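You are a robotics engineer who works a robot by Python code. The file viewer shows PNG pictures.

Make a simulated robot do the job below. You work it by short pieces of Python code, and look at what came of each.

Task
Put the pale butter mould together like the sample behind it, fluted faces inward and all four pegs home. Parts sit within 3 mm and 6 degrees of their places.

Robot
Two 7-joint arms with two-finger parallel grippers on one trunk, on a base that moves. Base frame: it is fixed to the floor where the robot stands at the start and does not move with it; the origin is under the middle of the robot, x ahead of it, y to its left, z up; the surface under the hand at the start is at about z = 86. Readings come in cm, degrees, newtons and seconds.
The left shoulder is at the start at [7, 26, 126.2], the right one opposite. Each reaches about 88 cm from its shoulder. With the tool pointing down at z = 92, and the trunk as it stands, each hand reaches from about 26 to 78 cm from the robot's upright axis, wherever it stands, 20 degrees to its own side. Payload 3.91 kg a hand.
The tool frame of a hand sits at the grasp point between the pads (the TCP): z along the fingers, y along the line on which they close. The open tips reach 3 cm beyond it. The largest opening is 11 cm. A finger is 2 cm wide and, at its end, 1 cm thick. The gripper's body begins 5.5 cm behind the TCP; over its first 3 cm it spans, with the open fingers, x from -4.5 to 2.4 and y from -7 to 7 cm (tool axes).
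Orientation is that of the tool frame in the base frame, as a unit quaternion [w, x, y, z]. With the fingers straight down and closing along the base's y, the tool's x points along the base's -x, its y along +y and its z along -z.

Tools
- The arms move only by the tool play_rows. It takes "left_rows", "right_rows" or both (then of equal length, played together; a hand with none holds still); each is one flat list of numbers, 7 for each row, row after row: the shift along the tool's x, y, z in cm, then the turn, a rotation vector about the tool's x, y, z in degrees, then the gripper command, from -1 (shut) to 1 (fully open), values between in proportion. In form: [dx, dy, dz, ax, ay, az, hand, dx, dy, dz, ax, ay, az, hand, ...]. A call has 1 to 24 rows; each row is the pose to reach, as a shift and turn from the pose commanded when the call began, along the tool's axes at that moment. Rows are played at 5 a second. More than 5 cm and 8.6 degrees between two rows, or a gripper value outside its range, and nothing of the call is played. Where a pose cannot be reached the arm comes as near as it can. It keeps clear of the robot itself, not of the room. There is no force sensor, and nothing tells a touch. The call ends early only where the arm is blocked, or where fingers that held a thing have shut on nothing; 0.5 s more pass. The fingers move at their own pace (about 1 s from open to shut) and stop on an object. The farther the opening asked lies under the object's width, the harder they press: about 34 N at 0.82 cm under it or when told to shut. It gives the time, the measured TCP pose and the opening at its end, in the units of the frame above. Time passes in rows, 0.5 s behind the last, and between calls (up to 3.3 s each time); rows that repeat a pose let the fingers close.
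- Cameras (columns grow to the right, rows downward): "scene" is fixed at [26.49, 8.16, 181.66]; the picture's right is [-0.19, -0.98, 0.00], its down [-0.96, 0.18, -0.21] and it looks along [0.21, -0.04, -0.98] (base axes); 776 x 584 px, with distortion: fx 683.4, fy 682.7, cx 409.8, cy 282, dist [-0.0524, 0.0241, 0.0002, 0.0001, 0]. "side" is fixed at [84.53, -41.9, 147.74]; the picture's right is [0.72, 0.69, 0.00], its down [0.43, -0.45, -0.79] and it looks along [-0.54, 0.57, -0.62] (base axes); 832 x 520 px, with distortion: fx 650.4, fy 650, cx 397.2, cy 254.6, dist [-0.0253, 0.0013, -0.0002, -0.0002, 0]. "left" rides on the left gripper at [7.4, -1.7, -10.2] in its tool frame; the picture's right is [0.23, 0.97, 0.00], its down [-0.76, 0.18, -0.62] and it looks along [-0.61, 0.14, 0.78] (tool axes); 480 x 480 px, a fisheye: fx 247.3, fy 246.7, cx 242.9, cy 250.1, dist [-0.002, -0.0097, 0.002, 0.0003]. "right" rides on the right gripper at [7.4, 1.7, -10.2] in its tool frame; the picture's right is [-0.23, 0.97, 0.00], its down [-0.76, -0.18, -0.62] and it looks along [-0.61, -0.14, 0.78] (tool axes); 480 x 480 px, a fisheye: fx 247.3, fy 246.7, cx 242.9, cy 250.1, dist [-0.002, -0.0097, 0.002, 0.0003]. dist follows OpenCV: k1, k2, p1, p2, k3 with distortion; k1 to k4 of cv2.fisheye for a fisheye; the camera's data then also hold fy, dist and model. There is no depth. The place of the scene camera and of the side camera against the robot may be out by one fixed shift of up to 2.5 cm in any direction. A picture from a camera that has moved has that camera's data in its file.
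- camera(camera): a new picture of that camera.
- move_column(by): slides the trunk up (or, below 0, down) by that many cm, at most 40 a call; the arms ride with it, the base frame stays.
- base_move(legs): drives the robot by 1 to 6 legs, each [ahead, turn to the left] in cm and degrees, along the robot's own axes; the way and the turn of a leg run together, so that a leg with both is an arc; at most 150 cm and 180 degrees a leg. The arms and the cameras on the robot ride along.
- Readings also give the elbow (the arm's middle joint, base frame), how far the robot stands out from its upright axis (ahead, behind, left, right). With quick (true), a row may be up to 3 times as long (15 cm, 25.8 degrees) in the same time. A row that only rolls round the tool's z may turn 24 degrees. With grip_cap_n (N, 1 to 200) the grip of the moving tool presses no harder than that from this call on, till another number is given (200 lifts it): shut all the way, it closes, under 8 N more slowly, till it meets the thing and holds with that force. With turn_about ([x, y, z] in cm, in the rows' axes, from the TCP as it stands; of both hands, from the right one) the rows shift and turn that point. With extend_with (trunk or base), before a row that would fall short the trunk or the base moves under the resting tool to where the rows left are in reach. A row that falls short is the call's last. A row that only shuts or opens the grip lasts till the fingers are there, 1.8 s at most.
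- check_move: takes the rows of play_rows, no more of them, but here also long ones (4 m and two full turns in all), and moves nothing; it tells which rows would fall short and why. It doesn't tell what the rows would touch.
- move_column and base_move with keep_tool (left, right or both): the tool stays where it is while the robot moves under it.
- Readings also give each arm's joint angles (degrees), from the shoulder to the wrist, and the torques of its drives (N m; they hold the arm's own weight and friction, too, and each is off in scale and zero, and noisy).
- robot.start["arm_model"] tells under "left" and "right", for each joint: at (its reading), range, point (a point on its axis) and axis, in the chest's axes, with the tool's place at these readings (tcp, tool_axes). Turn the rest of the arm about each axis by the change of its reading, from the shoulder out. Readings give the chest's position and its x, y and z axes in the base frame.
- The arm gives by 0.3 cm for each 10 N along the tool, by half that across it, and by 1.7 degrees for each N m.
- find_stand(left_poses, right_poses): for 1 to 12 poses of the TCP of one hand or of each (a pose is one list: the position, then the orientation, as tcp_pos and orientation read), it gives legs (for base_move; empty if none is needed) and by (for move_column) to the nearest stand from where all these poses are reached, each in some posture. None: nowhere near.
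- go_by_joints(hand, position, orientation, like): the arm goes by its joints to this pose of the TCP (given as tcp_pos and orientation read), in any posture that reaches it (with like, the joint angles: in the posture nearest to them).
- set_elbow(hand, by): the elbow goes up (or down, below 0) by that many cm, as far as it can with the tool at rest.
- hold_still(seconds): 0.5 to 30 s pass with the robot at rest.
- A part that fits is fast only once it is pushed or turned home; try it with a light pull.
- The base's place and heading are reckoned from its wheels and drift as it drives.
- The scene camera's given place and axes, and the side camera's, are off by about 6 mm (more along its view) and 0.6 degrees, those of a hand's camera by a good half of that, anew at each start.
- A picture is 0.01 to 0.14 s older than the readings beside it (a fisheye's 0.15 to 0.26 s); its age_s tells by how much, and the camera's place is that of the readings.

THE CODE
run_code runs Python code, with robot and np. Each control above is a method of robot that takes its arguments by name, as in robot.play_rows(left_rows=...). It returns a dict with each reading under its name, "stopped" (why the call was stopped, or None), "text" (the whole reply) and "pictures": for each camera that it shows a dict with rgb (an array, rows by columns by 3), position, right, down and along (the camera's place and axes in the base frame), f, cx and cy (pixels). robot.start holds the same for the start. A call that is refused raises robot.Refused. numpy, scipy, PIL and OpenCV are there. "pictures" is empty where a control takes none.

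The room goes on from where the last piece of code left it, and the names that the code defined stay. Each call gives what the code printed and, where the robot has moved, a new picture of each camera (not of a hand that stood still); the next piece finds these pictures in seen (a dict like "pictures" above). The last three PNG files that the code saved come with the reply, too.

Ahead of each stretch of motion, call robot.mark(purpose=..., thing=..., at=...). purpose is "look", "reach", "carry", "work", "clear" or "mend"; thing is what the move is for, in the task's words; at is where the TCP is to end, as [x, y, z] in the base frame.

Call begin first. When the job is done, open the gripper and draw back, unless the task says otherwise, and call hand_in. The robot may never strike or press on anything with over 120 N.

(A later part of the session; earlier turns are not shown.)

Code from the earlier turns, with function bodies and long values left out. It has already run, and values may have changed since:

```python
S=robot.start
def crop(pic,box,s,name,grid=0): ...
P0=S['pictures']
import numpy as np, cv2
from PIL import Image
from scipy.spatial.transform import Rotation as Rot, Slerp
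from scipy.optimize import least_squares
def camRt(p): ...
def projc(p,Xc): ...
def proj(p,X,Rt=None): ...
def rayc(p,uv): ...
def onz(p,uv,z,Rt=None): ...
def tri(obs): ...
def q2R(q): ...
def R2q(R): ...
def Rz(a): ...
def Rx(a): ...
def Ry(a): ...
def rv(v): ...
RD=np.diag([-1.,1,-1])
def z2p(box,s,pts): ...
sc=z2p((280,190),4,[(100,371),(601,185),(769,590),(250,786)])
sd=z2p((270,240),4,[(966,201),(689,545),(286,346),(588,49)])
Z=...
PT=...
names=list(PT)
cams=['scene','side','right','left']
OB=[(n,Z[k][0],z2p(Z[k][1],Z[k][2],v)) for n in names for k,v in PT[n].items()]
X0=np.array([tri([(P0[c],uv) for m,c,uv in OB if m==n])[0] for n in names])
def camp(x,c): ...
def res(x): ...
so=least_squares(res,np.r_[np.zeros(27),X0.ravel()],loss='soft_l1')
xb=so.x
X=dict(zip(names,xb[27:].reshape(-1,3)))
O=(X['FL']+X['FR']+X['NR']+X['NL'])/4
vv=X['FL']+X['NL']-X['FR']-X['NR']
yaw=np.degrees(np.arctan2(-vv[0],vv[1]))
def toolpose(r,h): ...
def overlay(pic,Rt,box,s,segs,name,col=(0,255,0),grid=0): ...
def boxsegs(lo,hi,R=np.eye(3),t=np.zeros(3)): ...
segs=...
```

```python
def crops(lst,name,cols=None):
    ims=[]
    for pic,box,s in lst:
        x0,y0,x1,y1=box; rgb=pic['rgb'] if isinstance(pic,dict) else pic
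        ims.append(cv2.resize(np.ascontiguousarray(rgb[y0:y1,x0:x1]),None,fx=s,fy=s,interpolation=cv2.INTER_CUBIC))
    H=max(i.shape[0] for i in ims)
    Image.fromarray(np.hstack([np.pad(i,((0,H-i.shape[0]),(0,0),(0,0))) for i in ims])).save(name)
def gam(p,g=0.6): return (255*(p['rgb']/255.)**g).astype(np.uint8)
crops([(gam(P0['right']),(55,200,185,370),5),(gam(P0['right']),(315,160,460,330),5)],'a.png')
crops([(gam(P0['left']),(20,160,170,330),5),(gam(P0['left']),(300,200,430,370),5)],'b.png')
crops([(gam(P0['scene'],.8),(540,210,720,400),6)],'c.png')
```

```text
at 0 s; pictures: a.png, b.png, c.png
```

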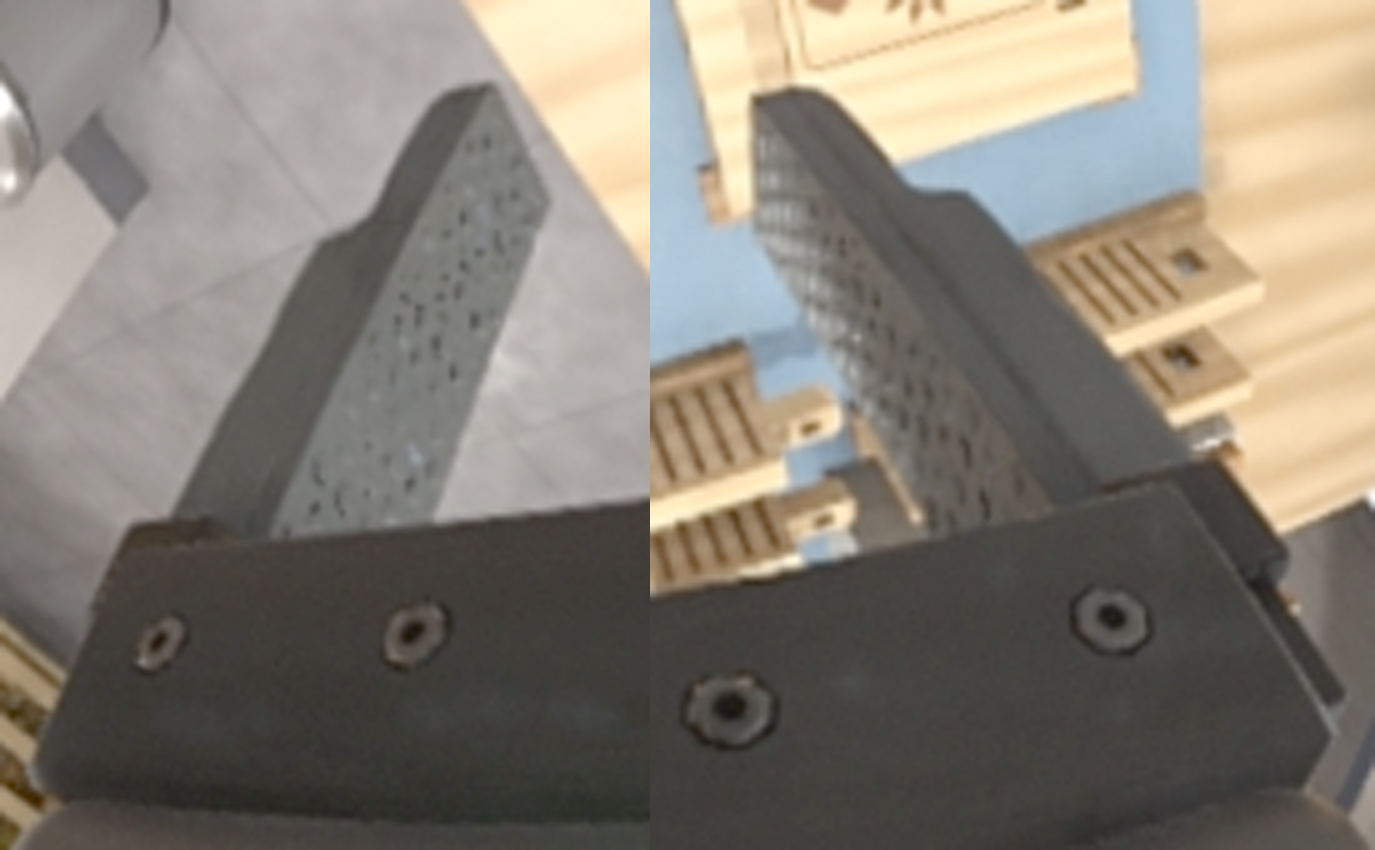

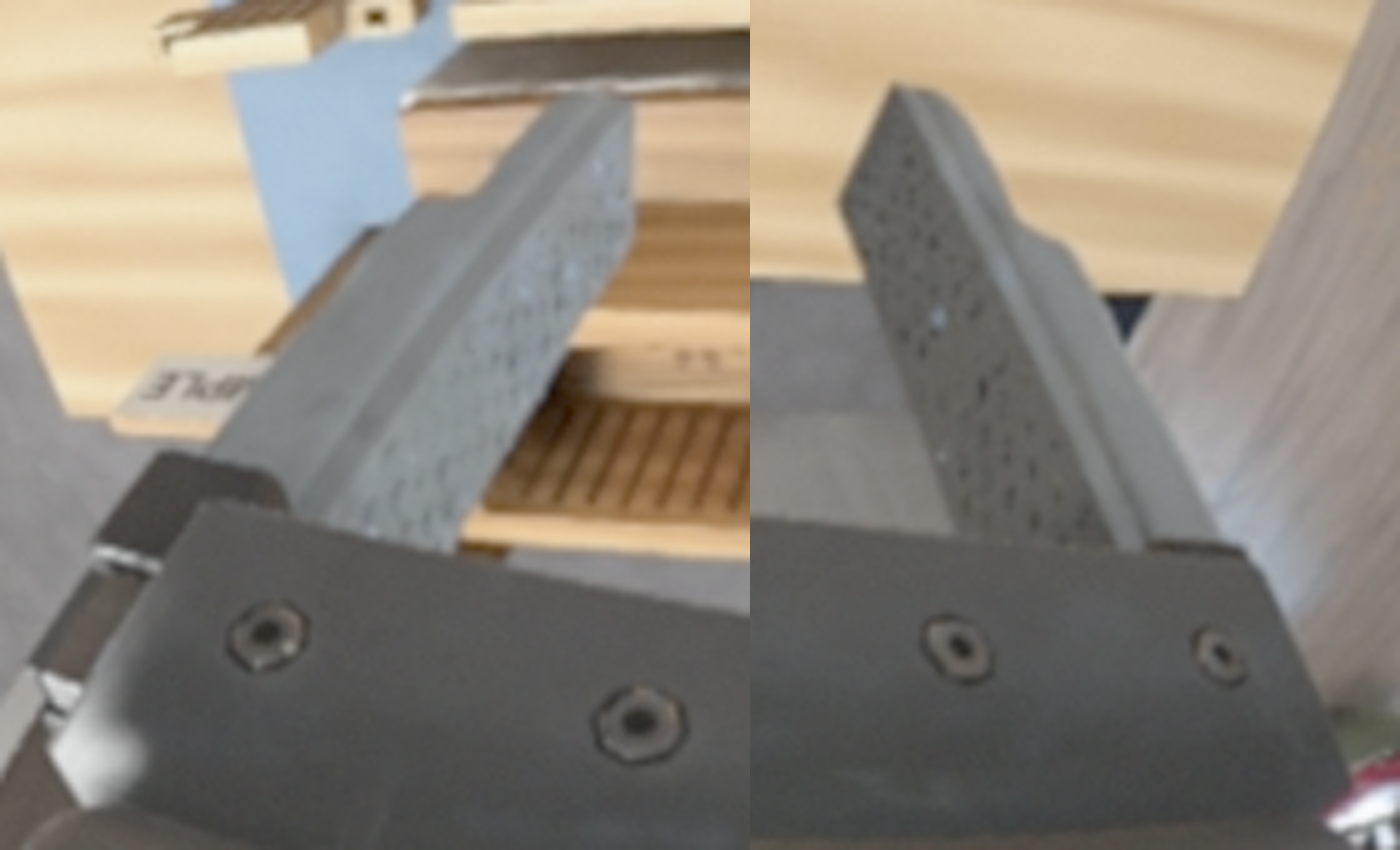

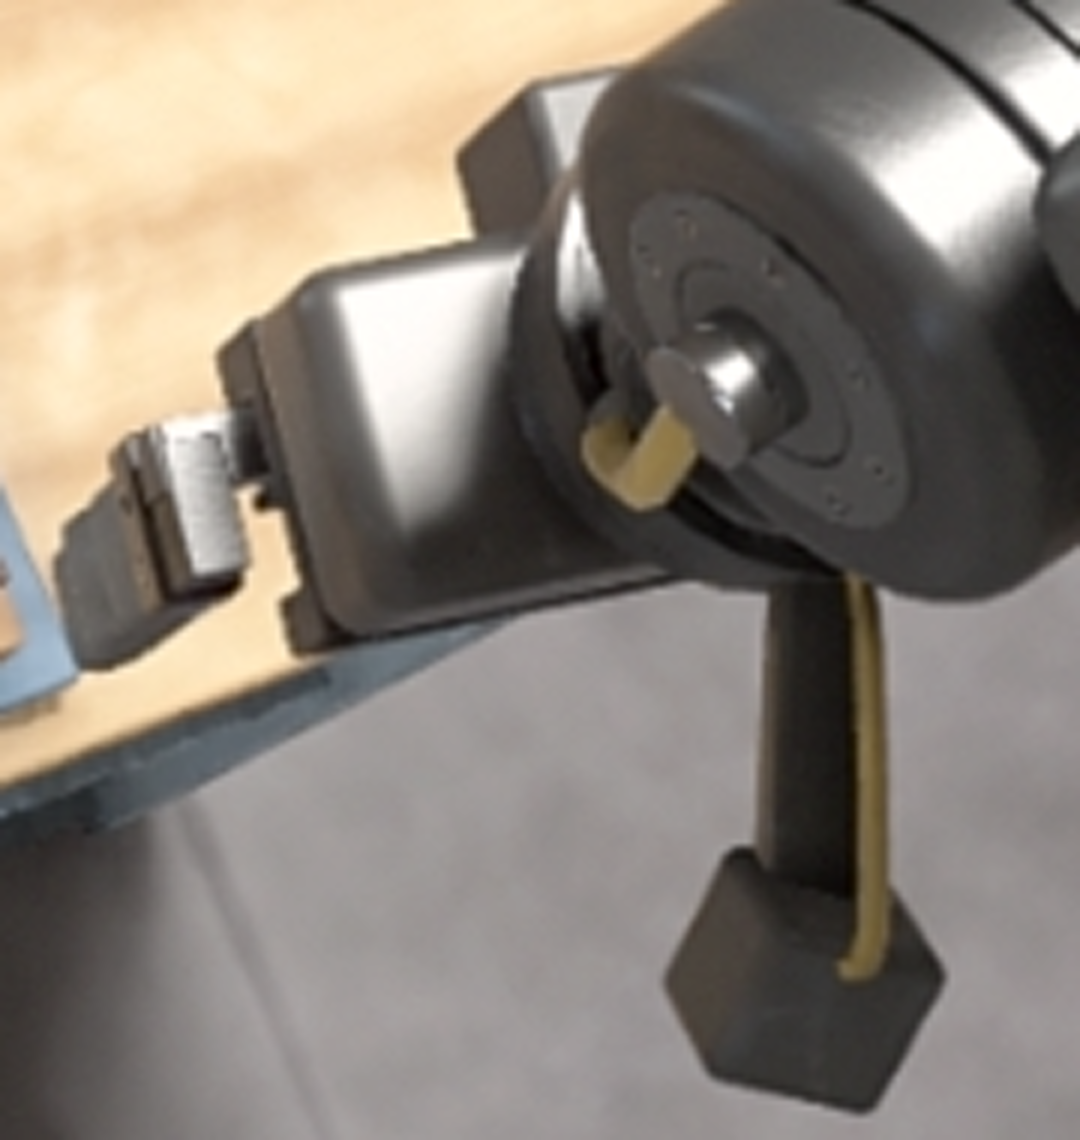

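```python
open('mod.py','w').write('''
from scipy.ndimage import map_coordinates, gaussian_filter
PV={};PM={};PS={}
def par(n,v,s,m=None):
    PV[n]=np.array(v,float) if np.ndim(v) else float(v); PM[n]=np.array(v if m is None else m,float); PS[n]=np.ones_like(PM[n])*np.array(s,float)
def rect(c,a,b):
    c=np.array(c,float);a=np.array(a,float);b=np.array(b,float); q=[c-a-b,c+a-b,c+a+b,c-a+b]
    return [(q[i],q[(i+1)%4]) for i in range(4)]
_bi=[(a,b) for a in range(8) for b in range(a+1,8) if bin(a^b).count('1')==1]
def bs(lo,hi):
    c=[((lo,hi)[i][0],(lo,hi)[j][1],(lo,hi)[k][2]) for i in (0,1) for j in (0,1) for k in (0,1)]
    return [(c[a],c[b]) for a,b in _bi]
def geom(kind,p):
    if kind=='B':
        bu,bv,gu,gv,gw=p['dB']
        e=rect((0,0,0),(bu,0,0),(0,bv,0))
        for s in (1,-1): e+=rect((0,s*gv,0),(gu,0,0),(0,gw,0))
        return np.array(e),[((-bu,-bv,-1.2),(bu,bv,0))]
    if kind=='E':
        t,w,h,z1,z0,tl,tc,ch,hc,hx,hy=p['dE']
        e=rect((0,0,0),(t,0,0),(0,w,0))+rect((0,0,-h),(t,0,0),(0,w,0))
        for s in (1,-1):
            e+=rect((0,s*hc,-z1),(hx,0,0),(0,hy,0))
            e+=rect((0,s*tl,-(z1+z0)/2),(t-ch,0,0),(0,0,(z0-z1)/2-ch))
            for x in (t,-t):
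                e+=[((x,s*w,0),(x,s*w,-z1)),((x,s*w,-z0),(x,s*w,-h)),((x,s*w,-z1),(x,s*tc,-z1)),((x,s*w,-z0),(x,s*tc,-z0))]
        return np.array(e),[((-t,-w,-h),(t,w,0)),((-t,-tc,-z0),(t,tc,-z1)),((-t+ch,-tl,-z0+ch),(t-ch,tl,-z1-ch))]
    if kind=='S':
        t,l,h,mv,mw,mz,mh=p['dS']
        e=bs((-t,-l,-h),(t,l,0))
        for s in (1,-1):
            for x in (t,-t): e+=rect((x,s*mv,-mz),(0,mw,0),(0,0,mh))
        return np.array(e),[((-t,-l,-h),(t,l,0))]
    if kind=='P':
        t,w,h,sx,sy,l=p['dP']
        e=bs((-t,-w,-h),(t,w,0))+[((a*sx,b*sy,-h),(a*sx,b*sy,-h-l+.6)) for a in (1,-1) for b in (1,-1)]
        return np.array(e),[((-t,-w,-h),(t,w,0)),((-sx,-sy,-h-l),(sx,sy,-h))]
    if kind=='R':
        a,b,h=p['dR']
        return np.array(rect((0,0,0),(a,0,0),(0,b,0))),[((-a,-b,-h),(a,b,0))]
def work(p=None):
    w=(p or PV)['W']; return Rz(w[3]),w[:3]
def W2B(x): R,t=work(); return np.array(x,float)@R.T+t
def B2W(x): R,t=work(); return (np.array(x,float)-t)@R
def rvq(v):
    return cv2.Rodrigues(np.radians(np.array(v,float)))[0]
SHOT={}   # shot name -> dict(tool={hand:(R,t,key)}, gap, states)
STATE={}  # state name -> (kind, frame, R0)
VIEWS={}
def state(n,kind,frame,t,R0=np.eye(3),s=(.3,.3,.3,1,1,1)):
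    STATE[n]=(kind,frame,np.array(R0)); par(n,list(t)+[0,0,0],s)
def tool(sh,h,p=None):
    p=p or PV; R,t,k=SHOT[sh]['tool'][h]; d=p[k]; a=p['arm_'+h]
    return rvq(a[3:])@R@rvq(d[3:]),t+d[:3]+a[:3]
def opose(n,sh=None,p=None):
    p=p or PV; kind,fr,R0=STATE[n]; d=p[n]
    R,t=work(p) if fr=='W' else tool(sh,fr,p)
    return R@rvq(d[3:])@R0,t+R@d[:3]
def wpose(n,sh=None):
    R,t=opose(n,sh); return B2W(t),Rot.from_matrix(work()[0].T@R).as_euler('zxy',degrees=True)[[1,2,0]]
def vcam(v,p=None):
    p=p or PV; c=v['cam']; d=p['c_'+c]
    if c in('scene','side'):
        R,t=CAM0[c]; R,t=R@rvq(d[:3]),t+R@d[3:]+p['shift']
        return R,t
    Rc,tc=CAM0[c]; R,t=tool(v['shot'],c,p)
    return R@Rc@rvq(d[:3]),t+R@(tc+d[3:])
def gpt(n,p,gap):
    fw,tz,sx,sz,sy1,sy2,rx,ry,rz0,rz1=p['dG']; k,a,b=n
    if k=='tip': return np.array([a*fw,b*(gap/2+p['gapo']),tz])
    if k=='s1': return np.array([a*sx,b*sy1,sz])
    if k=='s2': return np.array([a*sx,b*sy2,sz])
    if k=='r0': return np.array([a*rx,b*ry,rz0])
    if k=='r1': return np.array([a*rx,b*ry,rz1])
    if k=='fs': return np.array([a*p['dF'][0],b*(gap/2+p['dF'][1]),p['dF'][2]])
def occluders(v):
    sh=SHOT[v['shot']]; L=[]
    for n in sh['states']:
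        R,t=opose(n,v['shot'])
        for lo,hi in geom(STATE[n][0],PV)[1]: L.append((R,t,np.array(lo)+.02,np.array(hi)-.02))
    R,t=work()
    for lo,hi in FIXBOX: L.append((R,t,np.array(lo,float),np.array(hi,float)))
    for h in ('left','right'):
        R,t=tool(v['shot'],h); g=sh['gap'][h]/2; m=.12
        B=[((-2.3,-6.1,-12),(2.3,6.1,-5.8)),((-4.6,-2,-11),(0,2,-7))]
        for s in (1,-1):
            for y0,y1,x,z0,z1 in ((g,g+1.05,1,-.5,3.05),(g,g+1.6,1.15,-7,.3)):
                B.append(((-x-m,min(s*y0,s*y1)-m,z0),(x+m,max(s*y0,s*y1)+m,z1+m)))
        if v['cam']!=h: B+=[((-5,-5,-30),(5,5,-10)),((3,-4.5,-15),(11.5,4.5,-8.5))]
        for lo,hi in B: L.append((R,t,np.array(lo,float),np.array(hi,float)))
    return L
def visible(v,X,C,L):
    ok=np.ones(len(X),bool)
    for R,t,lo,hi in L:
        o=(C-t)@R; d=(X-C)@R; d=np.where(abs(d)<1e-9,1e-9,d)
        t0=(lo-o)/d; t1=(hi-o)/d
        a=np.minimum(t0,t1).max(1); b=np.maximum(t0,t1).min(1)
        ok&=~((a<b)&(a<1)&(b>0))
    if v['cam'] in ('scene','side'):
        d=X-C; d/=np.linalg.norm(d,axis=1)[:,None]
        for c,r in SHOT[v['shot']]['spheres']: ok&=np.linalg.norm(np.cross(d,c-C),axis=1)>r
    return ok
def samples(v,step=3.,only=None,margin=2.5):
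    Rt=vcam(v); L=occluders(v); pic=v['pic']; H,Wd=pic['rgb'].shape[:2]; out=[]
    for n in SHOT[v['shot']]['states']:
        if only is not None and n not in only: continue
        R,t=opose(n,v['shot']); E=geom(STATE[n][0],PV)[0]@R.T+t
        for i,(a,b) in enumerate(E):
            uv=proj(pic,[a,b],Rt); ln=np.linalg.norm(uv[0]-uv[1])
            if ln<2*margin or ln>900: continue
            k=max(1,int((ln-2*margin)/step)+1); s=np.linspace(margin/ln,1-margin/ln,k) if k>1 else np.array([.5])
            X=a+(b-a)*s[:,None]; uv=proj(pic,X,Rt); tg=proj(pic,X+(b-a)*1e-3,Rt)-uv; tg/=np.linalg.norm(tg,axis=1)[:,None]
            ok=visible(v,X,Rt[1],L)&(uv[:,0]>4)&(uv[:,0]<Wd-5)&(uv[:,1]>4)&(uv[:,1]<H-5)&(((X-Rt[1])@Rt[0])[:,2]>0)
            if pic['model']=='fisheye': ok&=np.hypot(uv[:,0]-pic['cx'],uv[:,1]-pic['cy'])<262
            for j in np.where(ok)[0]: out.append((n,i,uv[j],np.array([-tg[j,1],tg[j,0]])))
    return out
def detect(v,rng=1.5,thr=7,sep=3.0):
    pic=v['pic']
    if 'im' not in v: v['im']=gaussian_filter(255*(pic['rgb']/255.)**GAM,(.5,.5,0))
    sm=samples(v); dn=samples(v,1.,margin=.3)
    if not sm: v['edges']={}; return
    D=np.array([s[2] for s in dn]); DN=np.array([s[3] for s in dn]); did=np.array([hash((s[0],s[1])) for s in dn])
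    ed={}
    for n,i,uv,nr in sm:
        if n in v.get('skip',()) or (n,i) in v.get('skip',()) or (STATE[n][0],i) in SKIPE: continue
        rg=rng.get(n,1.5) if isinstance(rng,dict) else rng
        o=np.arange(-rg-.5,rg+.51,.125)
        m=(did!=hash((n,i)))&(abs(DN@nr)>.8)
        if m.any() and np.min(np.linalg.norm(D[m]-uv,axis=1))<sep: continue
        tg=np.array([nr[1],-nr[0]]); q=uv+o[:,None,None]*nr+np.array([-1,0,1])[None,:,None]*tg
        pr=cv2.remap(v['im'].astype(np.float32) if 'f32' not in v else v['f32'],q[...,0].astype(np.float32),q[...,1].astype(np.float32),cv2.INTER_CUBIC).mean(1)
        if 'f32' not in v: v['f32']=v['im'].astype(np.float32)
        g=np.linalg.norm(pr[8:]-pr[:-8],axis=1)/1.73; k=int(np.argmax(g))
        if k<2 or k>len(g)-3 or g[k]<thr: continue
        a=max(0,k-4);b=min(len(g),k+5); c=np.polyfit(o[4:-4][a:b],g[a:b],2)
        if c[0]>=0: continue
        x=np.clip(-c[1]/2/c[0],-rg,rg); pt=uv+x*nr
        ed.setdefault(n,[]).append((i,pt,g[k]))
    v['edges']={}
    for n,l in ed.items():
        idx=np.array([a[0] for a in l]); pts=np.array([a[1] for a in l]); g=np.array([a[2] for a in l])
        cnt=np.bincount(idx)[idx]; sg=np.sqrt(.15**2+(3/g)**2+cnt*.12**2)*(2 if STATE[n][0]=='P' else 1)
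        v['edges'][n]=(idx,rayc(pic,pts),sg,pts)
def vres(v,p,G):
    Rc,tc=vcam(v,p); r=[]; f=v['pic']['f']
    for n,(idx,rays,sg,_) in v.get('edges',{}).items():
        R,t=opose(n,v['shot'],p); E=(G[STATE[n][0]]@R.T+t-tc)@Rc
        N=np.cross(E[:,0],E[:,1]); N/=np.linalg.norm(N,axis=1)[:,None]+1e-12
        r.append((N[idx]*rays).sum(1)*f/sg)
    if v.get('pts'):
        X=[]
        for fr,n,uv,sg in v['pts']:
            if fr in('left','right'): R,t=tool(v['shot'],fr,p); X.append(t+R@gpt(n,p,SHOT[v['shot']]['gap'][fr]))
            else: R,t=opose(fr,v['shot'],p); X.append(t+R@np.array(n(p),float))
        r.append(((proj(v['pic'],np.array(X),(Rc,tc))-np.array([a[2] for a in v['pts']]))/np.array([a[3] for a in v['pts']])[:,None]).ravel())
    return np.concatenate(r) if r else np.zeros(0)
def deps(v):
    c=v['cam']; sh=SHOT[v['shot']]; d={'c_'+c,'W'}; hs=set()
    if c in('scene','side'): d.add('shift')
    else: hs.add(c)
    for n in list(v.get('edges',{}))+[a[0] for a in v.get('pts',[])]:
        if n in ('left','right'): hs.add(n); d|={'dG','dF','gapo'}
        else:
            d|={n,'d'+STATE[n][0],'dv'}
            if STATE[n][1]!='W': hs.add(STATE[n][1])
    for h in hs: d|={sh['tool'][h][2],'arm_'+h}
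    return d
COV={}
def solve(free=None,its=4,views=None):
    vs=[VIEWS[k] for k in (views or VIEWS)]; free=list(free or PV); ix={};k=0
    for n in free: ix[n]=slice(k,k+np.size(PV[n])); k+=np.size(PV[n])
    for it in range(its):
        A=np.zeros((k,k));b=np.zeros(k)
        for n in free:
            w=1/np.atleast_1d(PS[n])**2; A[ix[n],ix[n]]+=np.diag(w); b[ix[n]]-=w*np.atleast_1d(PV[n]-PM[n])
        G={q:geom(q,PV)[0] for q in 'BESPR'}
        blocks=[(lambda p,G,v=v:vres(v,p,G),deps(v),v) for v in vs]+[(lambda p,G,f=f:np.atleast_1d(f(p)),d,None) for f,d in EXTRA.values()]
        for fn,dp,v in blocks:
            dp=[n for n in dp if n in ix]
            if not dp: continue
            r=fn(PV,G)
            if not len(r): continue
            if v is not None:
                sg=np.concatenate([e[2] for e in v.get('edges',{}).values()]+[np.full(2*len(v.get('pts',[])),.2)])
                w=1/(1+(r*sg/.45)**2); v['rms']=float(np.median(abs(r*sg))*1.48); v['n']=len(r)
            else: w=np.ones(len(r))
            J=[];I=[]
            for n in dp:
                for j in range(np.size(PV[n])):
                    p=dict(PV)
                    if np.ndim(PV[n]): p[n]=PV[n].copy(); p[n][j]+=1e-4
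                    else: p[n]=PV[n]+1e-4
                    G2=G if not(len(n)==2 and n[0]=='d' and n[1] in G) else {**G,n[1]:geom(n[1],p)[0]}
                    J.append((fn(p,G2)-r)/1e-4); I.append(ix[n].start+j)
            J=np.array(J); A[np.ix_(I,I)]+=(J*w)@J.T; b[I]-=(J*w)@r
        dx=np.linalg.solve(A,b)
        for n in free: PV[n]=PV[n]+(dx[ix[n]] if np.ndim(PV[n]) else float(dx[ix[n]][0]))
    sd=np.sqrt(np.diag(np.linalg.inv(A)))
    for n in free: COV[n]=sd[ix[n]]
def fk(h,q,r):
    m=robot.start['arm_model'][h]; R=np.eye(3);t=np.zeros(3);pts=[];ax=[]
    for i in range(7):
        a=np.array(m['axis'][i]);a=a/np.linalg.norm(a);p=np.array(m['point'][i]); pts.append(R@p+t); ax.append(R@a)
        Ri=rvq(a*(q[i]-m['at'][i])); t=t+R@(p-Ri@p); R=R@Ri
    C=np.array(r['chest axes']).T; c=np.array(r['chest position'])
    return C@R@np.array(m['tool_axes']).T, C@(R@np.array(m['tcp'])+t)+c, np.array(pts)@C.T+c
LASTK={}
def shot(name,r,pics,states):
    sh=dict(tool={},gap={},states=list(states),spheres=[],r=r)
    for h in('left','right'):
        R,t=toolpose(r,h)
        if h in LASTK and np.allclose(LASTK[h][1],t,atol=.005): k=LASTK[h][2]
        else: k='t_%s_%s'%(name,h); par(k,np.zeros(6),TSIG)
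        sh['tool'][h]=LASTK[h]=(R,t,k); sh['gap'][h]=r[h+'_finger_gap']
        pts=fk(h,r[h+'_joint angles'],r)[2]
        for i in range(1,6):
            for s in np.linspace(0,1,7): sh['spheres'].append((pts[i]+(pts[i+1]-pts[i])*s,7. if i<4 else 6.))
    SHOT[name]=sh
    for c,pic in pics.items(): VIEWS[name+'_'+c]=dict(pic=pic,cam=c,shot=name,pts=[])
def show(vn,box,s,name=None,g=1.,det=False,lines=True):
    v=VIEWS[vn]; x0,y0,x1,y1=box
    im=cv2.resize(np.ascontiguousarray(gam(v['pic'],g)[y0:y1,x0:x1]),None,fx=s,fy=s,interpolation=cv2.INTER_CUBIC)
    if lines:
      for n,i,uv,nr in samples(v,5./s,margin=.05):
        q=(uv-[x0,y0]+.5)*s-.5; cv2.circle(im,tuple(int(a) for a in np.round(q*16)),12,(0,255,0),-1,cv2.LINE_AA,4)
    if det:
        for n,e in v.get('edges',{}).items():
            for uv in e[3]:
                q=(uv-[x0,y0]+.5)*s-.5; cv2.circle(im,tuple(int(a) for a in np.round(q*16)),20,(255,0,0),-1,cv2.LINE_AA,4)
    if name: Image.fromarray(im).save(name)
    return im
def rep(ns):
    for n in ns: print(n,np.round(PV[n],3),'+-',np.round(COV.get(n,0),2))
''')
exec(open('mod.py').read())
GAM=1.5; EXTRA={}; SKIPE=set(); TSIG=[.05,.05,.05,.12,.12,.12]
CAM0={c:camRt(P0[c]) for c in ('scene','side')}
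for h in('left','right'):
    R,t=toolpose(S,h); Rc,tc=camRt(P0[h]); print(h,(R.T@Rc).T,R.T@(tc-t)); print(fk(h,S[h+'_joint angles'],S)[:2])
r2=robot.camera(camera='right'); print(r2['text']); print({a:b for a,b in r2['pictures']['right'].items() if a!='rgb'})
print(np.std(r2['pictures']['right']['rgb'].astype(float)-P0['right']['rgb']))
```

```text
left [[ 0.225  0.974  0.   ]
 [-0.762  0.176 -0.623]
 [-0.607  0.14   0.782]] [  7.384  -1.645 -10.285]
(array([[-1.   , -0.001, -0.001],
       [-0.001,  1.   ,  0.001],
       [ 0.001,  0.001, -1.   ]]), array([ 58.238,  24.895, 119.575]))
right [[-0.229  0.973  0.001]
 [-0.761 -0.178 -0.624]
 [-0.607 -0.144  0.781]] [  7.286   1.635 -10.371]
(array([[-1.   , -0.002,  0.002],
       [-0.002,  1.   ,  0.002],
       [-0.002,  0.002, -1.   ]]), array([ 35.534, -15.314, 120.673]))
taken
{'position': array([ 28.06, -13.85, 131.07]), 'right': array([0.227, 0.974, 0.001]), 'down': array([ 0.76 , -0.178,  0.625]), 'along': array([ 0.609, -0.141, -0.78 ]), 'f': 247.3, 'cx': 242.9, 'cy': 250.1, 'fy': 246.7, 'dist': array([-0.002, -0.01 ,  0.002,  0.   ]), 'model': 'fisheye', 'age_s': 0.199}
7.319257910547377
at 0 s; pictures: none, as the robot has not moved
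```

```python
def mount(sg,el=np.arcsin(.6228),az=np.arcsin(.2272),t=(7.37,1.72,-10.24)):
    al=np.array([-np.sin(el)*np.cos(az),-sg*np.sin(el)*np.sin(az),np.cos(el)]); ri=np.array([-sg*np.sin(az),np.cos(az),0])
    return np.array([ri,np.cross(al,ri),al]).T,np.array(t)*[1,sg,1]
CAM0['right']=mount(1);CAM0['left']=mount(-1)
for i,c in enumerate(cams): par('c_'+c,xb[6*i:6*i+6]*(1 if i<2 else np.array([1,1,1,0,0,0])),[.4,.4,.4,.35,.35,.7] if i<2 else [.25,.25,.25,.25,.25,.25],np.zeros(6))
par('shift',xb[24:27],1.3,np.zeros(3))
par('arm_left',np.zeros(6),[.08]*3+[.1]*3); par('arm_right',np.zeros(6),[1e-3]*3+[.1]*3)
par('W',list(O)+[yaw],[2,2,2,2]); par('gapo',0,.03)
par('dG',[1,3,2.1,-7,5,2.9,2.1,6,-6,-8],[.04,.05,1,1,1,1,1,1,1,1]); par('dF',[.55,1.6,-5.4],1)
par('dB',[7.8,9.55,3.33,6.67,.72],.3); par('dv',3.8,.3)
par('dE',[.6,3.22,7.1,1.9,3.4,6.3,5.8,.2,4.96,.36,.36],.3)
par('dS',[.52,9.14,6.6,6.67,.75,2.9,.9],.3)
par('dP',[.4,1.0,3.5,.28,.28,2.5],[.2,.2,.4,.1,.1,.5]); par('dR',[8.6,1.6,3],.3)
state('B','B','W',(0,0,0),s=[1e-3]*3+[.02,.02,1e-3])
sp=(.3,.3,.3,.1,1.5,1)
state('E1','E','W',(15.93,-13.9,6.2),s=sp); state('E2','E','W',(21.37,-13.9,6.2),s=sp)
state('S1','S','W',(15.9,4.02,5.58),s=sp); state('S2','S','W',(21.38,4.02,5.58),s=sp)
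for i,u in enumerate((-7.45,-2.7,2.07,6.84)): state('P%d'%(i+1),'P','W',(u,-17.89,5.6),s=(.3,.3,.3,.5,.5,3))
state('R','R','W',(-.31,-17.87,2.07),s=(.3,.3,.3,.02,.02,.5))
su,sv,sz=31.6,2.48,7.03; sp=(.3,.3,.3,.05,.05,.3)
state('xB','B','W',(su,sv,sz),s=sp)
for k,s in (('a',1),('b',-1)):
    state('xE'+k,'E','W',(su,sv+s*6.67,13.5),Rz(90*s),s=sp); state('xS'+k,'S','W',(su+s*3.85,sv,13.65),Rz(90-90*s),s=sp)
    for k2,s2 in (('a',1),('b',-1)): state('xP'+k+k2,'P','W',(su+s*4.95,sv+s2*6.67,15.1),s=sp)
FIXBOX=[((23.5,-7.3,-1.3),(39.7,12.3,5.7))]
for u in (15.92,21.38): FIXBOX+=[((u-1.15,-5.7,-1.3),(u+1.15,13.75,.2)),((u-1.25,-17.75,-1.3),(u+1.25,-10.05,.3))]
ST=list(STATE)
shot('0',S,P0,ST)
def addpts(vn,fr,org,s,d,sg=.4):
    for n,uv in d: VIEWS[vn]['pts'].append((fr,n,z2p(org,s,uv),sg))
addpts('0_right','right',(55,200),5,[(('tip',1,-1),(494,83)),(('tip',-1,-1),(551,197)),(('s1',1,-1),(160,640)),(('s2',1,-1),(414,634))])
addpts('0_right','right',(315-130,160),5,[(('tip',1,1),(752,97)),(('tip',-1,1),(753,232)),(('s1',1,1),(1112,618)),(('s2',1,1),(730,708)),(('r0',1,1),(1174,482)),(('r1',1,1),(1336,735))])
addpts('0_left','left',(20,160),5,[(('tip',1,-1),(634,98)),(('tip',-1,-1),(635,234)),(('s1',1,-1),(268,634)),(('s2',1,-1),(640,721)),(('r0',1,-1),(204,500)),(('r1',1,-1),(46,748))])
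addpts('0_left','left',(300-150,200),5,[(('tip',1,1),(895,83)),(('tip',-1,1),(838,203)),(('s1',1,1),(1220,653)),(('s2',1,1),(959,648))])
addpts('0_side','right',(100,0),5,[(('s1',-1,-1),(376,466)),(('s2',-1,-1),(484,429)),(('fs',1,-1),(175,548)),(('fs',-1,-1),(207,567)),(('r0',-1,-1),(337,533)),(('r1',-1,-1),(312,422))],.5)
addpts('0_side','left',(570,0),7,[(('s1',-1,-1),(575,328)),(('s2',-1,-1),(636,298)),(('fs',1,-1),(287,426)),(('fs',-1,-1),(357,447)),(('r0',-1,-1),(533,403)),(('r1',-1,-1),(560,270)),(('tip',1,1),(541,661))],.5)
addpts('0_scene','left',(70,50),6,[(('s1',1,-1),(799,549)),(('s2',1,-1),(659,576)),(('s2',1,1),(333,640)),(('tip',1,1),(368,803)),(('r0',1,-1),(877,552))],.5)
addpts('0_scene','right',(540,210),6,[(('r0',1,1),(293,655)),(('r0',-1,1),(216,355))],.7)
for n,f in (('dL',lambda p:(0,p['dv'],0)),('dR',lambda p:(0,-p['dv'],0)),('rose',lambda p:(0,0,0))):
    for k,uv in PT[n].items(): addpts('0_'+Z[k][0],'B',Z[k][1],Z[k][2],[(f,uv)],.25)
for n in('hE1+','hE1-','hE2+','hE2-'):
    for k,uv in PT[n].items(): addpts('0_'+Z[k][0],n[1:3],Z[k][1],Z[k][2],[(lambda p,s=(1 if n[3]=='+' else -1):(0,s*p['dE'][8],-p['dE'][3]),uv)],.3)
import time
t0=time.time()
for rg in (2,1.5,1.2):
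    for v in VIEWS.values(): detect(v,rg)
    solve()
print(time.time()-t0)
rep(PV)
for k,v in VIEWS.items():
    G={q:geom(q,PV)[0] for q in 'BESPR'}; print(k,v['n'],v['rms'],vres(v,PV,G)[-2*len(v['pts']):].round(1))
show('0_side',(430,240,780,510),4,'a.png'); show('0_scene',(200,10,500,260),4,'b.png'); show('0_side',(270,240,530,450),4,'c.png');
```

```text
37.056190490722656
c_scene [-0.108  0.261  0.42  -0.129  0.071 -0.27 ] +- [0.07 0.07 0.09 0.27 0.29 0.35]
c_side [-0.007  0.062  0.094 -0.077  0.12  -0.975] +- [0.05 0.08 0.07 0.26 0.3  0.35]
c_right [-0.001  0.295 -0.026 -0.392 -0.222  0.345] +- [0.1  0.08 0.06 0.02 0.02 0.06]
c_left [-0.244  0.003  0.11  -0.283  0.376  0.412] +- [0.1  0.08 0.06 0.02 0.02 0.06]
shift [ 0.952 -1.429  1.476] +- [0.27 0.28 0.35]
arm_left [-0.119 -0.071  0.006 -0.029  0.003 -0.033] +- [0.07 0.07 0.06 0.08 0.09 0.09]
arm_right [ 0.     0.    -0.    -0.016  0.011 -0.005] +- [0.   0.   0.   0.08 0.09 0.09]
W [43.806  6.585 88.982  9.768] +- [0.06 0.06 0.09 0.1 ]
gapo 0.07 +- [0.02]
dG [ 0.931  2.966  2.299 -6.384  4.619  2.536  2.247  5.542 -5.548 -7.424] +- [0.01 0.05 0.02 0.06 0.02 0.01 0.02 0.02 0.06 0.06]
dF [ 0.553  1.641 -4.866] +- [0.03 0.04 0.06]
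dB [7.779 9.59  3.38  6.688 0.765] +- [0.01 0.02 0.01 0.01 0.01]
dv 3.808 +- [0.02]
dE [0.689 3.262 7.1   1.956 3.71  6.401 5.8   0.183 4.984 0.366 0.467] +- [0.   0.01 0.3  0.01 0.02 0.01 0.3  0.01 0.01 0.01 0.01]
dS [0.573 9.179 6.521 6.269 1.184 2.788 0.904] +- [0.   0.02 0.02 0.04 0.03 0.03 0.02]
dP [0.355 1.035 3.305 0.28  0.28  2.5  ] +- [0.01 0.01 0.04 0.1  0.1  0.5 ]
dR [8.672 1.689 3.   ] +- [0.02 0.01 0.3 ]
B [-0.     0.     0.    -0.002 -0.003 -0.   ] +- [0.   0.   0.   0.02 0.02 0.  ]
E1 [ 15.979 -13.977   6.184   0.015   0.037   0.039] +- [0.03 0.03 0.02 0.08 0.18 0.08]
E2 [ 21.459 -13.965   6.177  -0.001  -0.197   0.09 ] +- [0.04 0.03 0.03 0.08 0.18 0.08]
S1 [15.961  3.993  5.488 -0.017 -0.046  0.072] +- [0.03 0.02 0.02 0.07 0.23 0.07]
S2 [21.453  4.     5.508  0.005 -0.052  0.04 ] +- [0.04 0.02 0.03 0.07 0.25 0.07]
P1 [ -7.432 -18.026   5.598   0.153   0.188  -0.241] +- [0.03 0.04 0.04 0.45 0.44 1.69]
P2 [ -2.659 -18.007   5.605   0.142   0.231   0.571] +- [0.02 0.04 0.04 0.45 0.42 1.46]
P3 [  2.121 -18.002   5.597   0.172   0.261   0.095] +- [0.02 0.04 0.04 0.45 0.4  1.27]
P4 [  6.911 -18.011   5.607   0.148   0.169  -0.134] +- [0.03 0.04 0.04 0.46 0.4  1.19]
R [ -0.306 -17.971   2.181   0.      0.001  -0.036] +- [0.02 0.03 0.02 0.02 0.02 0.1 ]
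xB [31.733  2.51   7.009  0.004 -0.011  0.097] +- [0.05 0.03 0.03 0.04 0.05 0.08]
xEa [31.729  9.194 13.575 -0.     0.001  0.027] +- [0.06 0.03 0.04 0.05 0.05 0.2 ]
xSa [35.629  2.524 13.598  0.005 -0.007  0.027] +- [0.06 0.03 0.04 0.05 0.05 0.1 ]
xPaa [36.701  9.206 14.907  0.    -0.001  0.023] +- [0.07 0.08 0.07 0.05 0.05 0.3 ]
xPab [36.712 -4.19  14.966  0.001 -0.001  0.026] +- [0.06 0.06 0.07 0.05 0.05 0.3 ]
xEb [31.722 -4.167 13.577  0.    -0.002  0.091] +- [0.06 0.03 0.04 0.05 0.05 0.15]
xSb [27.843  2.544 13.567  0.006 -0.002  0.064] +- [0.05 0.03 0.04 0.05 0.05 0.09]
xPba [26.746  9.136 14.985  0.001 -0.     0.004] +- [0.05 0.11 0.07 0.05 0.05 0.3 ]
xPbb [26.752 -4.271 15.045  0.001  0.    -0.003] +- [0.05 0.09 0.07 0.05 0.05 0.3 ]
t_0_left [-0.046 -0.028  0.003  0.042  0.004  0.047] +- [0.05 0.05 0.05 0.09 0.1  0.1 ]
t_0_right [ 0.045  0.03  -0.004  0.023  0.015  0.007] +- [0.05 0.05 0.05 0.09 0.1  0.1 ]
0_scene 1019 0.10291819472027106 [-0.1 -0.9  1.1 -1.2 -1.  -1.4 -0.5  1.2 -1.1  0.8 -0.1  0.6 -0.2 -0.1  1.5  0.4 -0.9 -1.2 -0.4 -0.  -0.6  1.5 -0.6  0.5 -0.4  0.5 -0.9  0.4]
0_right 333 0.11355397817394103 [ 0.7 -0.8  0.2  0.3  0.   1.  -0.2 -0.6 -1.4 -0.7  0.8  0.4 -0.6 -0.  -0.4 -0.3  0.1  1.2  0.8 -0.3 -0.4 -0.9 -0.1  0.7 -0.3  0.1  0.3  1.4 -0.6  1.4  0.8
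 -0.  -0.7  0.5]
0_left 529 0.16226280816836947 [ 1.7  1.  -0.9  1.4 -0.6 -0.8 -0.1  0.4  1.2 -0.8 -0.   0.2 -0.6  0.  -0.  -1.9 -0.2  0.7  0.1 -0.7  0.7 -1.3  0.2 -0.8  0.3 -0.5 -0.   0.4 -0.2 -0.1]
0_side 1071 0.1004765038009028 [ 0.2  0.1  0.2 -0.3 -0.3  0.2  0.1  0.5 -0.2 -1.3 -0.2  0.4  0.   0.2  1.2 -1.7  0.5 -0.2  0.2 -0.4 -1.3 -0.5 -0.2  0.8  0.6 -1.1  1.   1.5 -0.6  1.2  0.3
  0.6 -1.9 -1.2 -0.4  0.4 -1.6  1.6  0.8  0. ]
at 0 s; pictures: a.png, b.png, c.png
```

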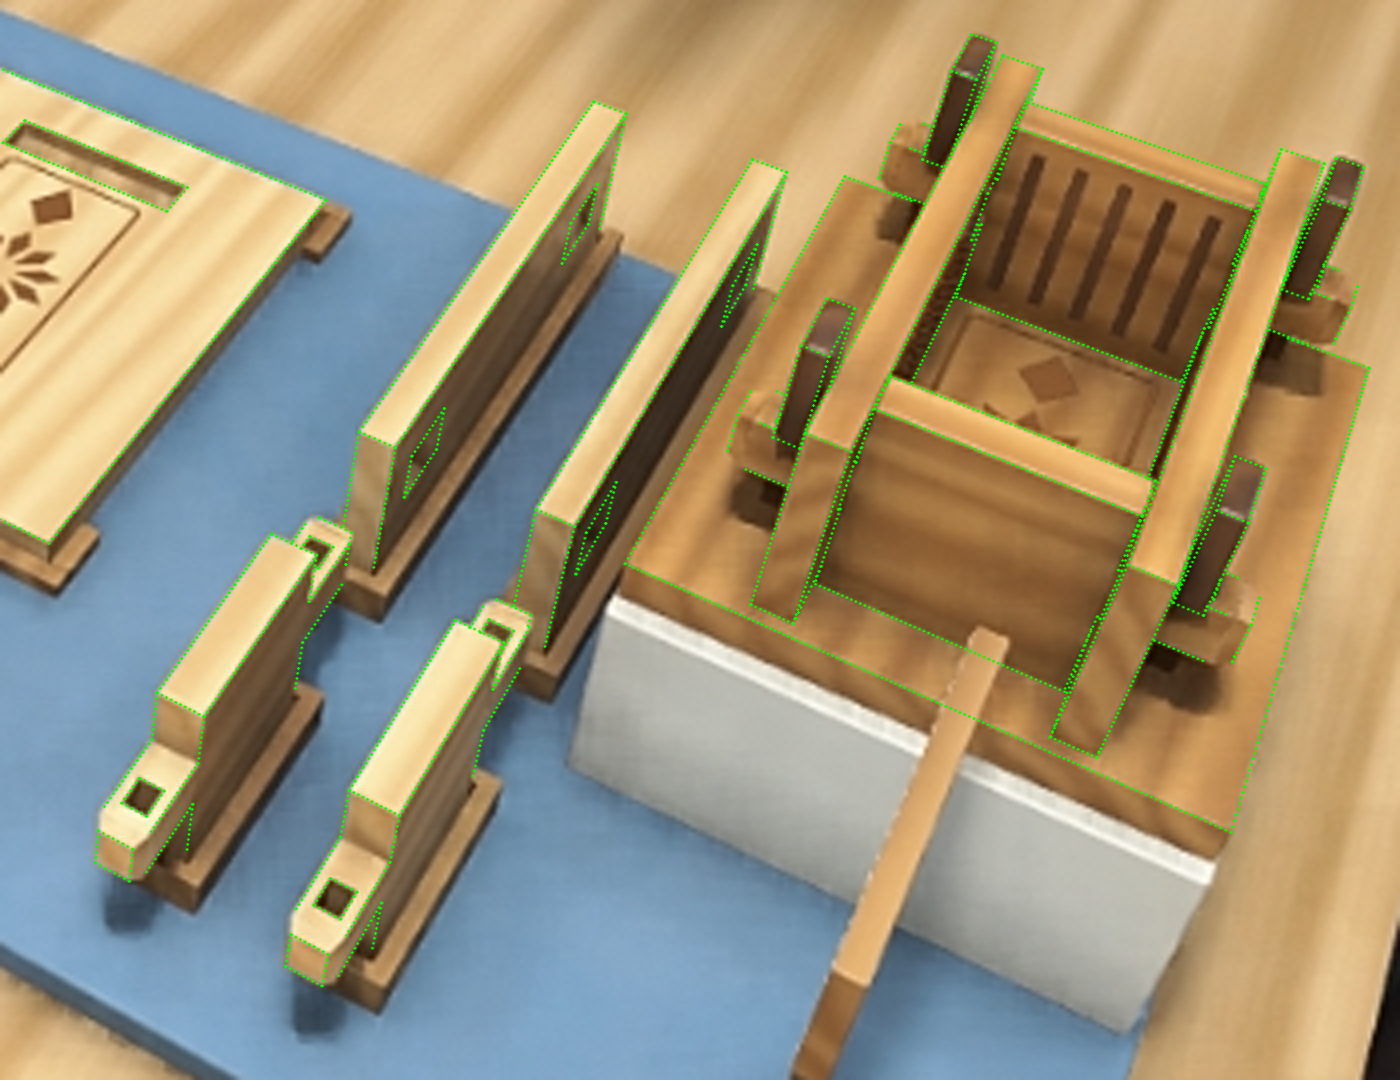

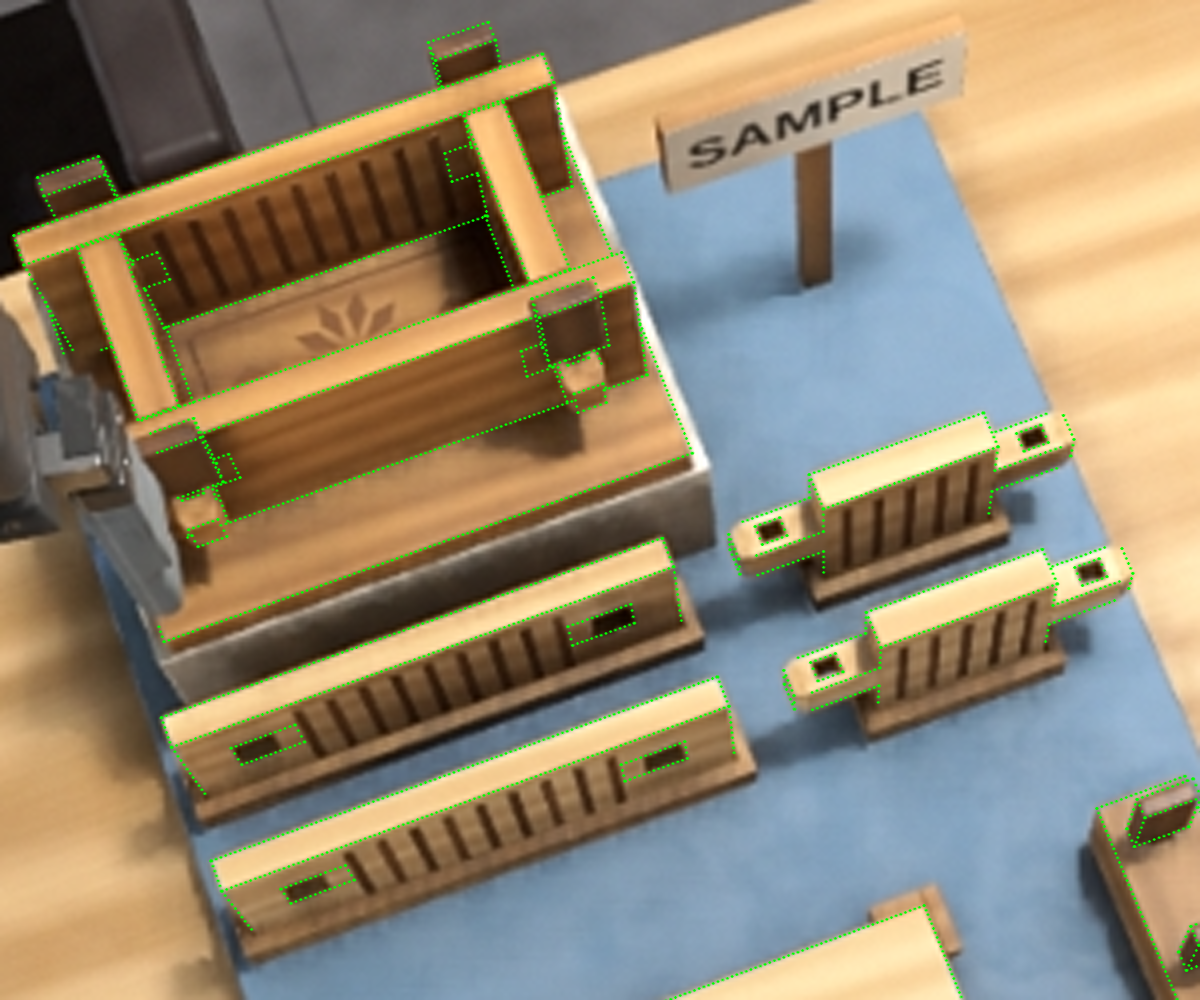

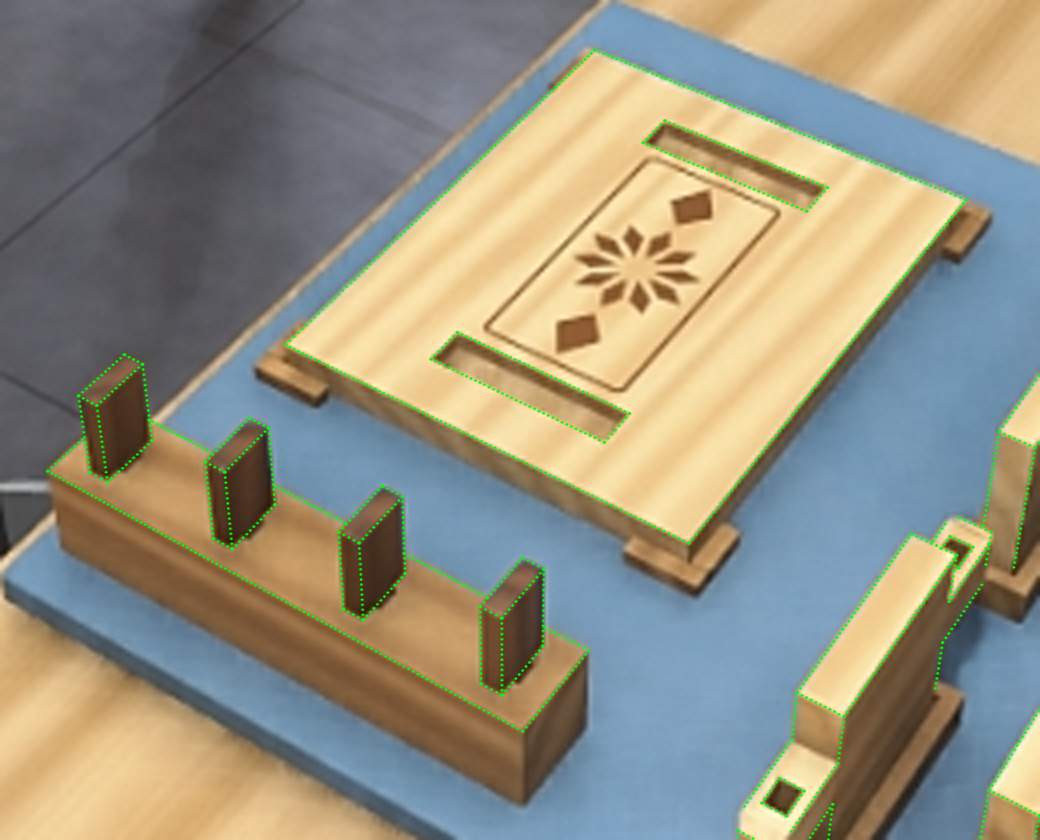

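```python
par('dS',[.56,9.18,6.55,6.69,.79,2.83,.95],[.1,.1,.1,.02,.05,.1,.1])
for v in VIEWS.values(): v['skip']={(n,i) for n in('xSa','xSb') for i in range(12,28)}
for v in VIEWS.values(): detect(v,1.2)
solve(its=3); rep(['W','dS','dE'])
open('mov.py','w').write('''
def Rw(psi): return work()[0]@Rz(psi)@RD
def camtool(h,pic):
    R,t=camRt(pic); Rc,tc=CAM0[h]; Rt=R@Rc.T; return Rt,t-Rt@tc
def plan(h,wps,acc=1.1):
    # wps: dict(p=base pos, psi=yaw in work frame (unwrapped), tilt=rotvec(work axes), gap, v=cm/row, r=blend radius)
    R0,t0=CMD[h]; Rk=work()[0]
    tl0=Rot.from_matrix(Rk.T@R0@(Rz(PSI[h])@RD).T).as_rotvec(degrees=True)
    Q=[np.r_[t0,PSI[h],tl0,GAP[h],wps[0].get('v',3.5)]]
    for w in wps: Q.append(np.r_[w['p'],w.get('psi',Q[-1][3]),w.get('tilt',Q[-1][4:7]),w.get('gap',Q[-1][7]),w.get('v',3.5)])
    Q=np.array(Q); n=len(Q); ln=lambda a,b:max(np.linalg.norm(a[:3]-b[:3]),1e-6)
    D=[];prev=Q[0].copy()
    for i in range(1,n):
        r=wps[i-1].get('r',0) if i<n-1 else 0
        a=Q[i]+(Q[i-1]-Q[i])*min(r/ln(Q[i],Q[i-1]),.5 if i>1 else .9); a[8]=Q[i][8]; prev[8]=Q[i][8]
        D+=[prev+(a-prev)*s for s in np.linspace(0,1,60)]
        if r>0:
            b=Q[i]+(Q[i+1]-Q[i])*min(r/ln(Q[i],Q[i+1]),.5 if i<n-2 else .9); b[8]=Q[i+1][8]
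            D+=[(1-s)**2*a+2*s*(1-s)*Q[i]+s*s*b for s in np.linspace(0,1,40)]; prev=b.copy()
        else: prev=a.copy()
    D=np.array(D); d=np.diff(D,axis=0)
    ds=np.maximum(np.linalg.norm(d[:,:3],axis=1),np.linalg.norm(d[:,3:7],axis=1)/8.*np.minimum(D[1:,8],3.))+1e-9
    vm=np.minimum(D[1:,8],8.2*ds/(np.linalg.norm(d[:,3:7],axis=1)+1e-12)); vm=np.where(ds<1e-7,D[1:,8],vm)
    v=np.r_[0,vm]; v[-1]=0
    for i in range(1,len(v)): v[i]=min(v[i],np.sqrt(v[i-1]**2+2*acc*ds[i-1]))
    for i in range(len(v)-2,-1,-1): v[i]=min(v[i],np.sqrt(v[i+1]**2+2*acc*ds[i]))
    T=np.r_[0,np.cumsum(2*ds/(v[1:]+v[:-1]+1e-9))]; N=max(1,int(np.ceil(T[-1])))
    P=np.array([np.interp(np.linspace(0,T[-1],N+1)[1:],T,D[:,j]) for j in range(8)]).T
    return [(Rk@rv(q[4:7])@Rz(q[3])@RD,q[:3],q[7],q[3]) for q in P]
def torows(base,P):
    R0,t0=base
    return [float(x) for R,t,g,_ in P for x in np.r_[R0.T@(t-t0),Rot.from_matrix(R0.T@R).as_rotvec(degrees=True),np.clip(g/5.5-1,-1,1)]]
LOG=[]
def play(PP,**kw):
    global last
    N=max(len(P) for P in PP.values()); PP={h:P+[P[-1]]*(N-len(P)) for h,P in PP.items()}
    k=int(np.ceil(N/24)); cuts=np.round(np.linspace(0,N,k+1)).astype(int)
    for a,b in zip(cuts[:-1],cuts[1:]):
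        last=r=robot.play_rows(**{h+'_rows':torows(CMD[h],P[a:b]) for h,P in PP.items()},**kw)
        for h,P in PP.items():
            R,t,g,psi=P[b-1]; CMD[h]=(R,t); GAP[h]=g; PSI[h]=psi
            LOG.append((h,R,t,r)); status(h,r)
        if r['stopped']: print('STOPPED',r['text']); raise RuntimeError('stopped')
    return r
def status(h,r):
    R,t=CMD[h]; Rm,tm=toolpose(r,h); Rk=work()[0]
    s='%s t=%.1f cmdW %s read-cmd %s %s gap %.2f'%(h,r['time'],B2W(t).round(2),((tm-t)@Rk).round(2),(Rot.from_matrix(Rm@R.T).as_rotvec(degrees=True)@Rk).round(2),r[h+'_finger_gap'])
    if h in r['pictures']:
        Rm,tm=camtool(h,r['pictures'][h]); s+=' cam-cmd %s %s'%(((tm-t)@Rk).round(2),(Rot.from_matrix(Rm@R.T).as_rotvec(degrees=True)@Rk).round(2))
    print(s); print('   q',r[h+'_joint angles'],'tau',r[h+'_joint torques'],'chest',r['chest position'])
def go(h,wps,**kw): return play({h:plan(h,wps)},**kw)
def grip(h,gap,n=1,**kw): return play({h:[(CMD[h][0],CMD[h][1],gap,PSI[h])]*n},**kw)
def chk(h,wps):
    P=plan(h,wps); print(len(P),'rows')
    if len(P)>24: P=[P[i] for i in np.round(np.linspace(0,len(P)-1,24)).astype(int)]
    print(robot.check_move(**{h+'_rows':torows(CMD[h],P)})['text'])
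def wp(u,v_,w,**k): return dict(p=W2B([u,v_,w]),**k)
def mark(purpose,thing,w): robot.mark(purpose=purpose,thing=thing,at=[float(round(x,2)) for x in W2B(w)])
''')
exec(open('mov.py').read())
CMD={h:camtool(h,P0[h]) for h in('left','right')}; PSI={h:-PV['W'][3] for h in CMD}; GAP={h:11. for h in CMD}
print(CMD)
chk('right',[wp(15.98,-13.98,16,psi=-90,tilt=(0,0,0),gap=3.4,r=4),wp(15.98,-13.98,6.2)])
chk('right',[wp(15.98,-13.98,6.2,psi=-90),wp(15.98,-13.98,15),wp(0,6.69,15,psi=0),wp(0,6.69,6.5)])
chk('right',[wp(15.98,-13.98,6.2,psi=-90),wp(0,-6.69,6.5,psi=-180),wp(21.46,-13.98,6.2,psi=-270),wp(0,6.69,6.5,psi=-180)])
chk('right',[wp(15.98,-13.98,6.2,psi=-90),wp(-7.4,-18,7,psi=0),wp(-5,-6.7,9),wp(-5,6.7,9)])
chk('left',[wp(15.96,4,6.2,psi=-90),wp(-7.5,0,7,psi=-270),wp(21.45,4,6.2),wp(4,0,7)])
chk('left',[wp(15.96,4,6.2,psi=-90),wp(4,0,7),wp(21.45,4,6.2),wp(-7.5,0,7,psi=-270)])
```

```text
W [43.804  6.587 88.978  9.768] +- [0.06 0.06 0.09 0.1 ]
dS [0.573 9.18  6.521 6.688 0.771 2.784 0.899] +- [0.   0.02 0.02 0.01 0.01 0.03 0.02]
dE [0.689 3.263 7.1   1.959 3.709 6.401 5.8   0.182 4.985 0.368 0.469] +- [0.   0.01 0.3  0.01 0.02 0.01 0.3  0.01 0.01 0.01 0.01]
{'left': (array([[-1.   ,  0.   , -0.001],
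       [ 0.   ,  1.   , -0.   ],
       [ 0.001, -0.   , -1.   ]]), array([ 58.206,  24.917, 119.669])), 'right': (array([[-1.   ,  0.   ,  0.003],
       [ 0.   ,  1.   ,  0.   ],
       [-0.003,  0.   , -1.   ]]), array([ 35.464, -15.566, 120.854]))}
16 rows
every row is in reach
31 rows
every row is in reach
47 rows
right hand would fall short: row 13, 14, 15, 16, 17, 18, 19, 20, 21, 22, 23 (row 13: joint 3, 7 at its end (1 is at the shoulder); short by 1.0 cm and 162.0 degrees; another posture of the arm reaches the last pose; with extend_with the robot looks for a place from which the rows are in reach)
33 rows
every row is in reach
49 rows
left hand would fall short: row 12, 13, 14, 15, 16, 17, 18, 19, 20, 21, 22, 23, 24 (row 12: joint 5, 7 at its end (1 is at the shoulder); short by 1.3 cm and 185.0 degrees; another posture of the arm reaches the last pose; with extend_with the robot looks for a place from which the rows are in reach)
44 rows
left hand would fall short: row 18, 19, 20, 21, 22, 23, 24 (row 18: joint 5, 7 at its end (1 is at the shoulder); short by 1.5 cm and 178.0 degrees; another posture of the arm reaches the last pose; with extend_with the robot looks for a place from which the rows are in reach)
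at 0 s; pictures: scene, side
```

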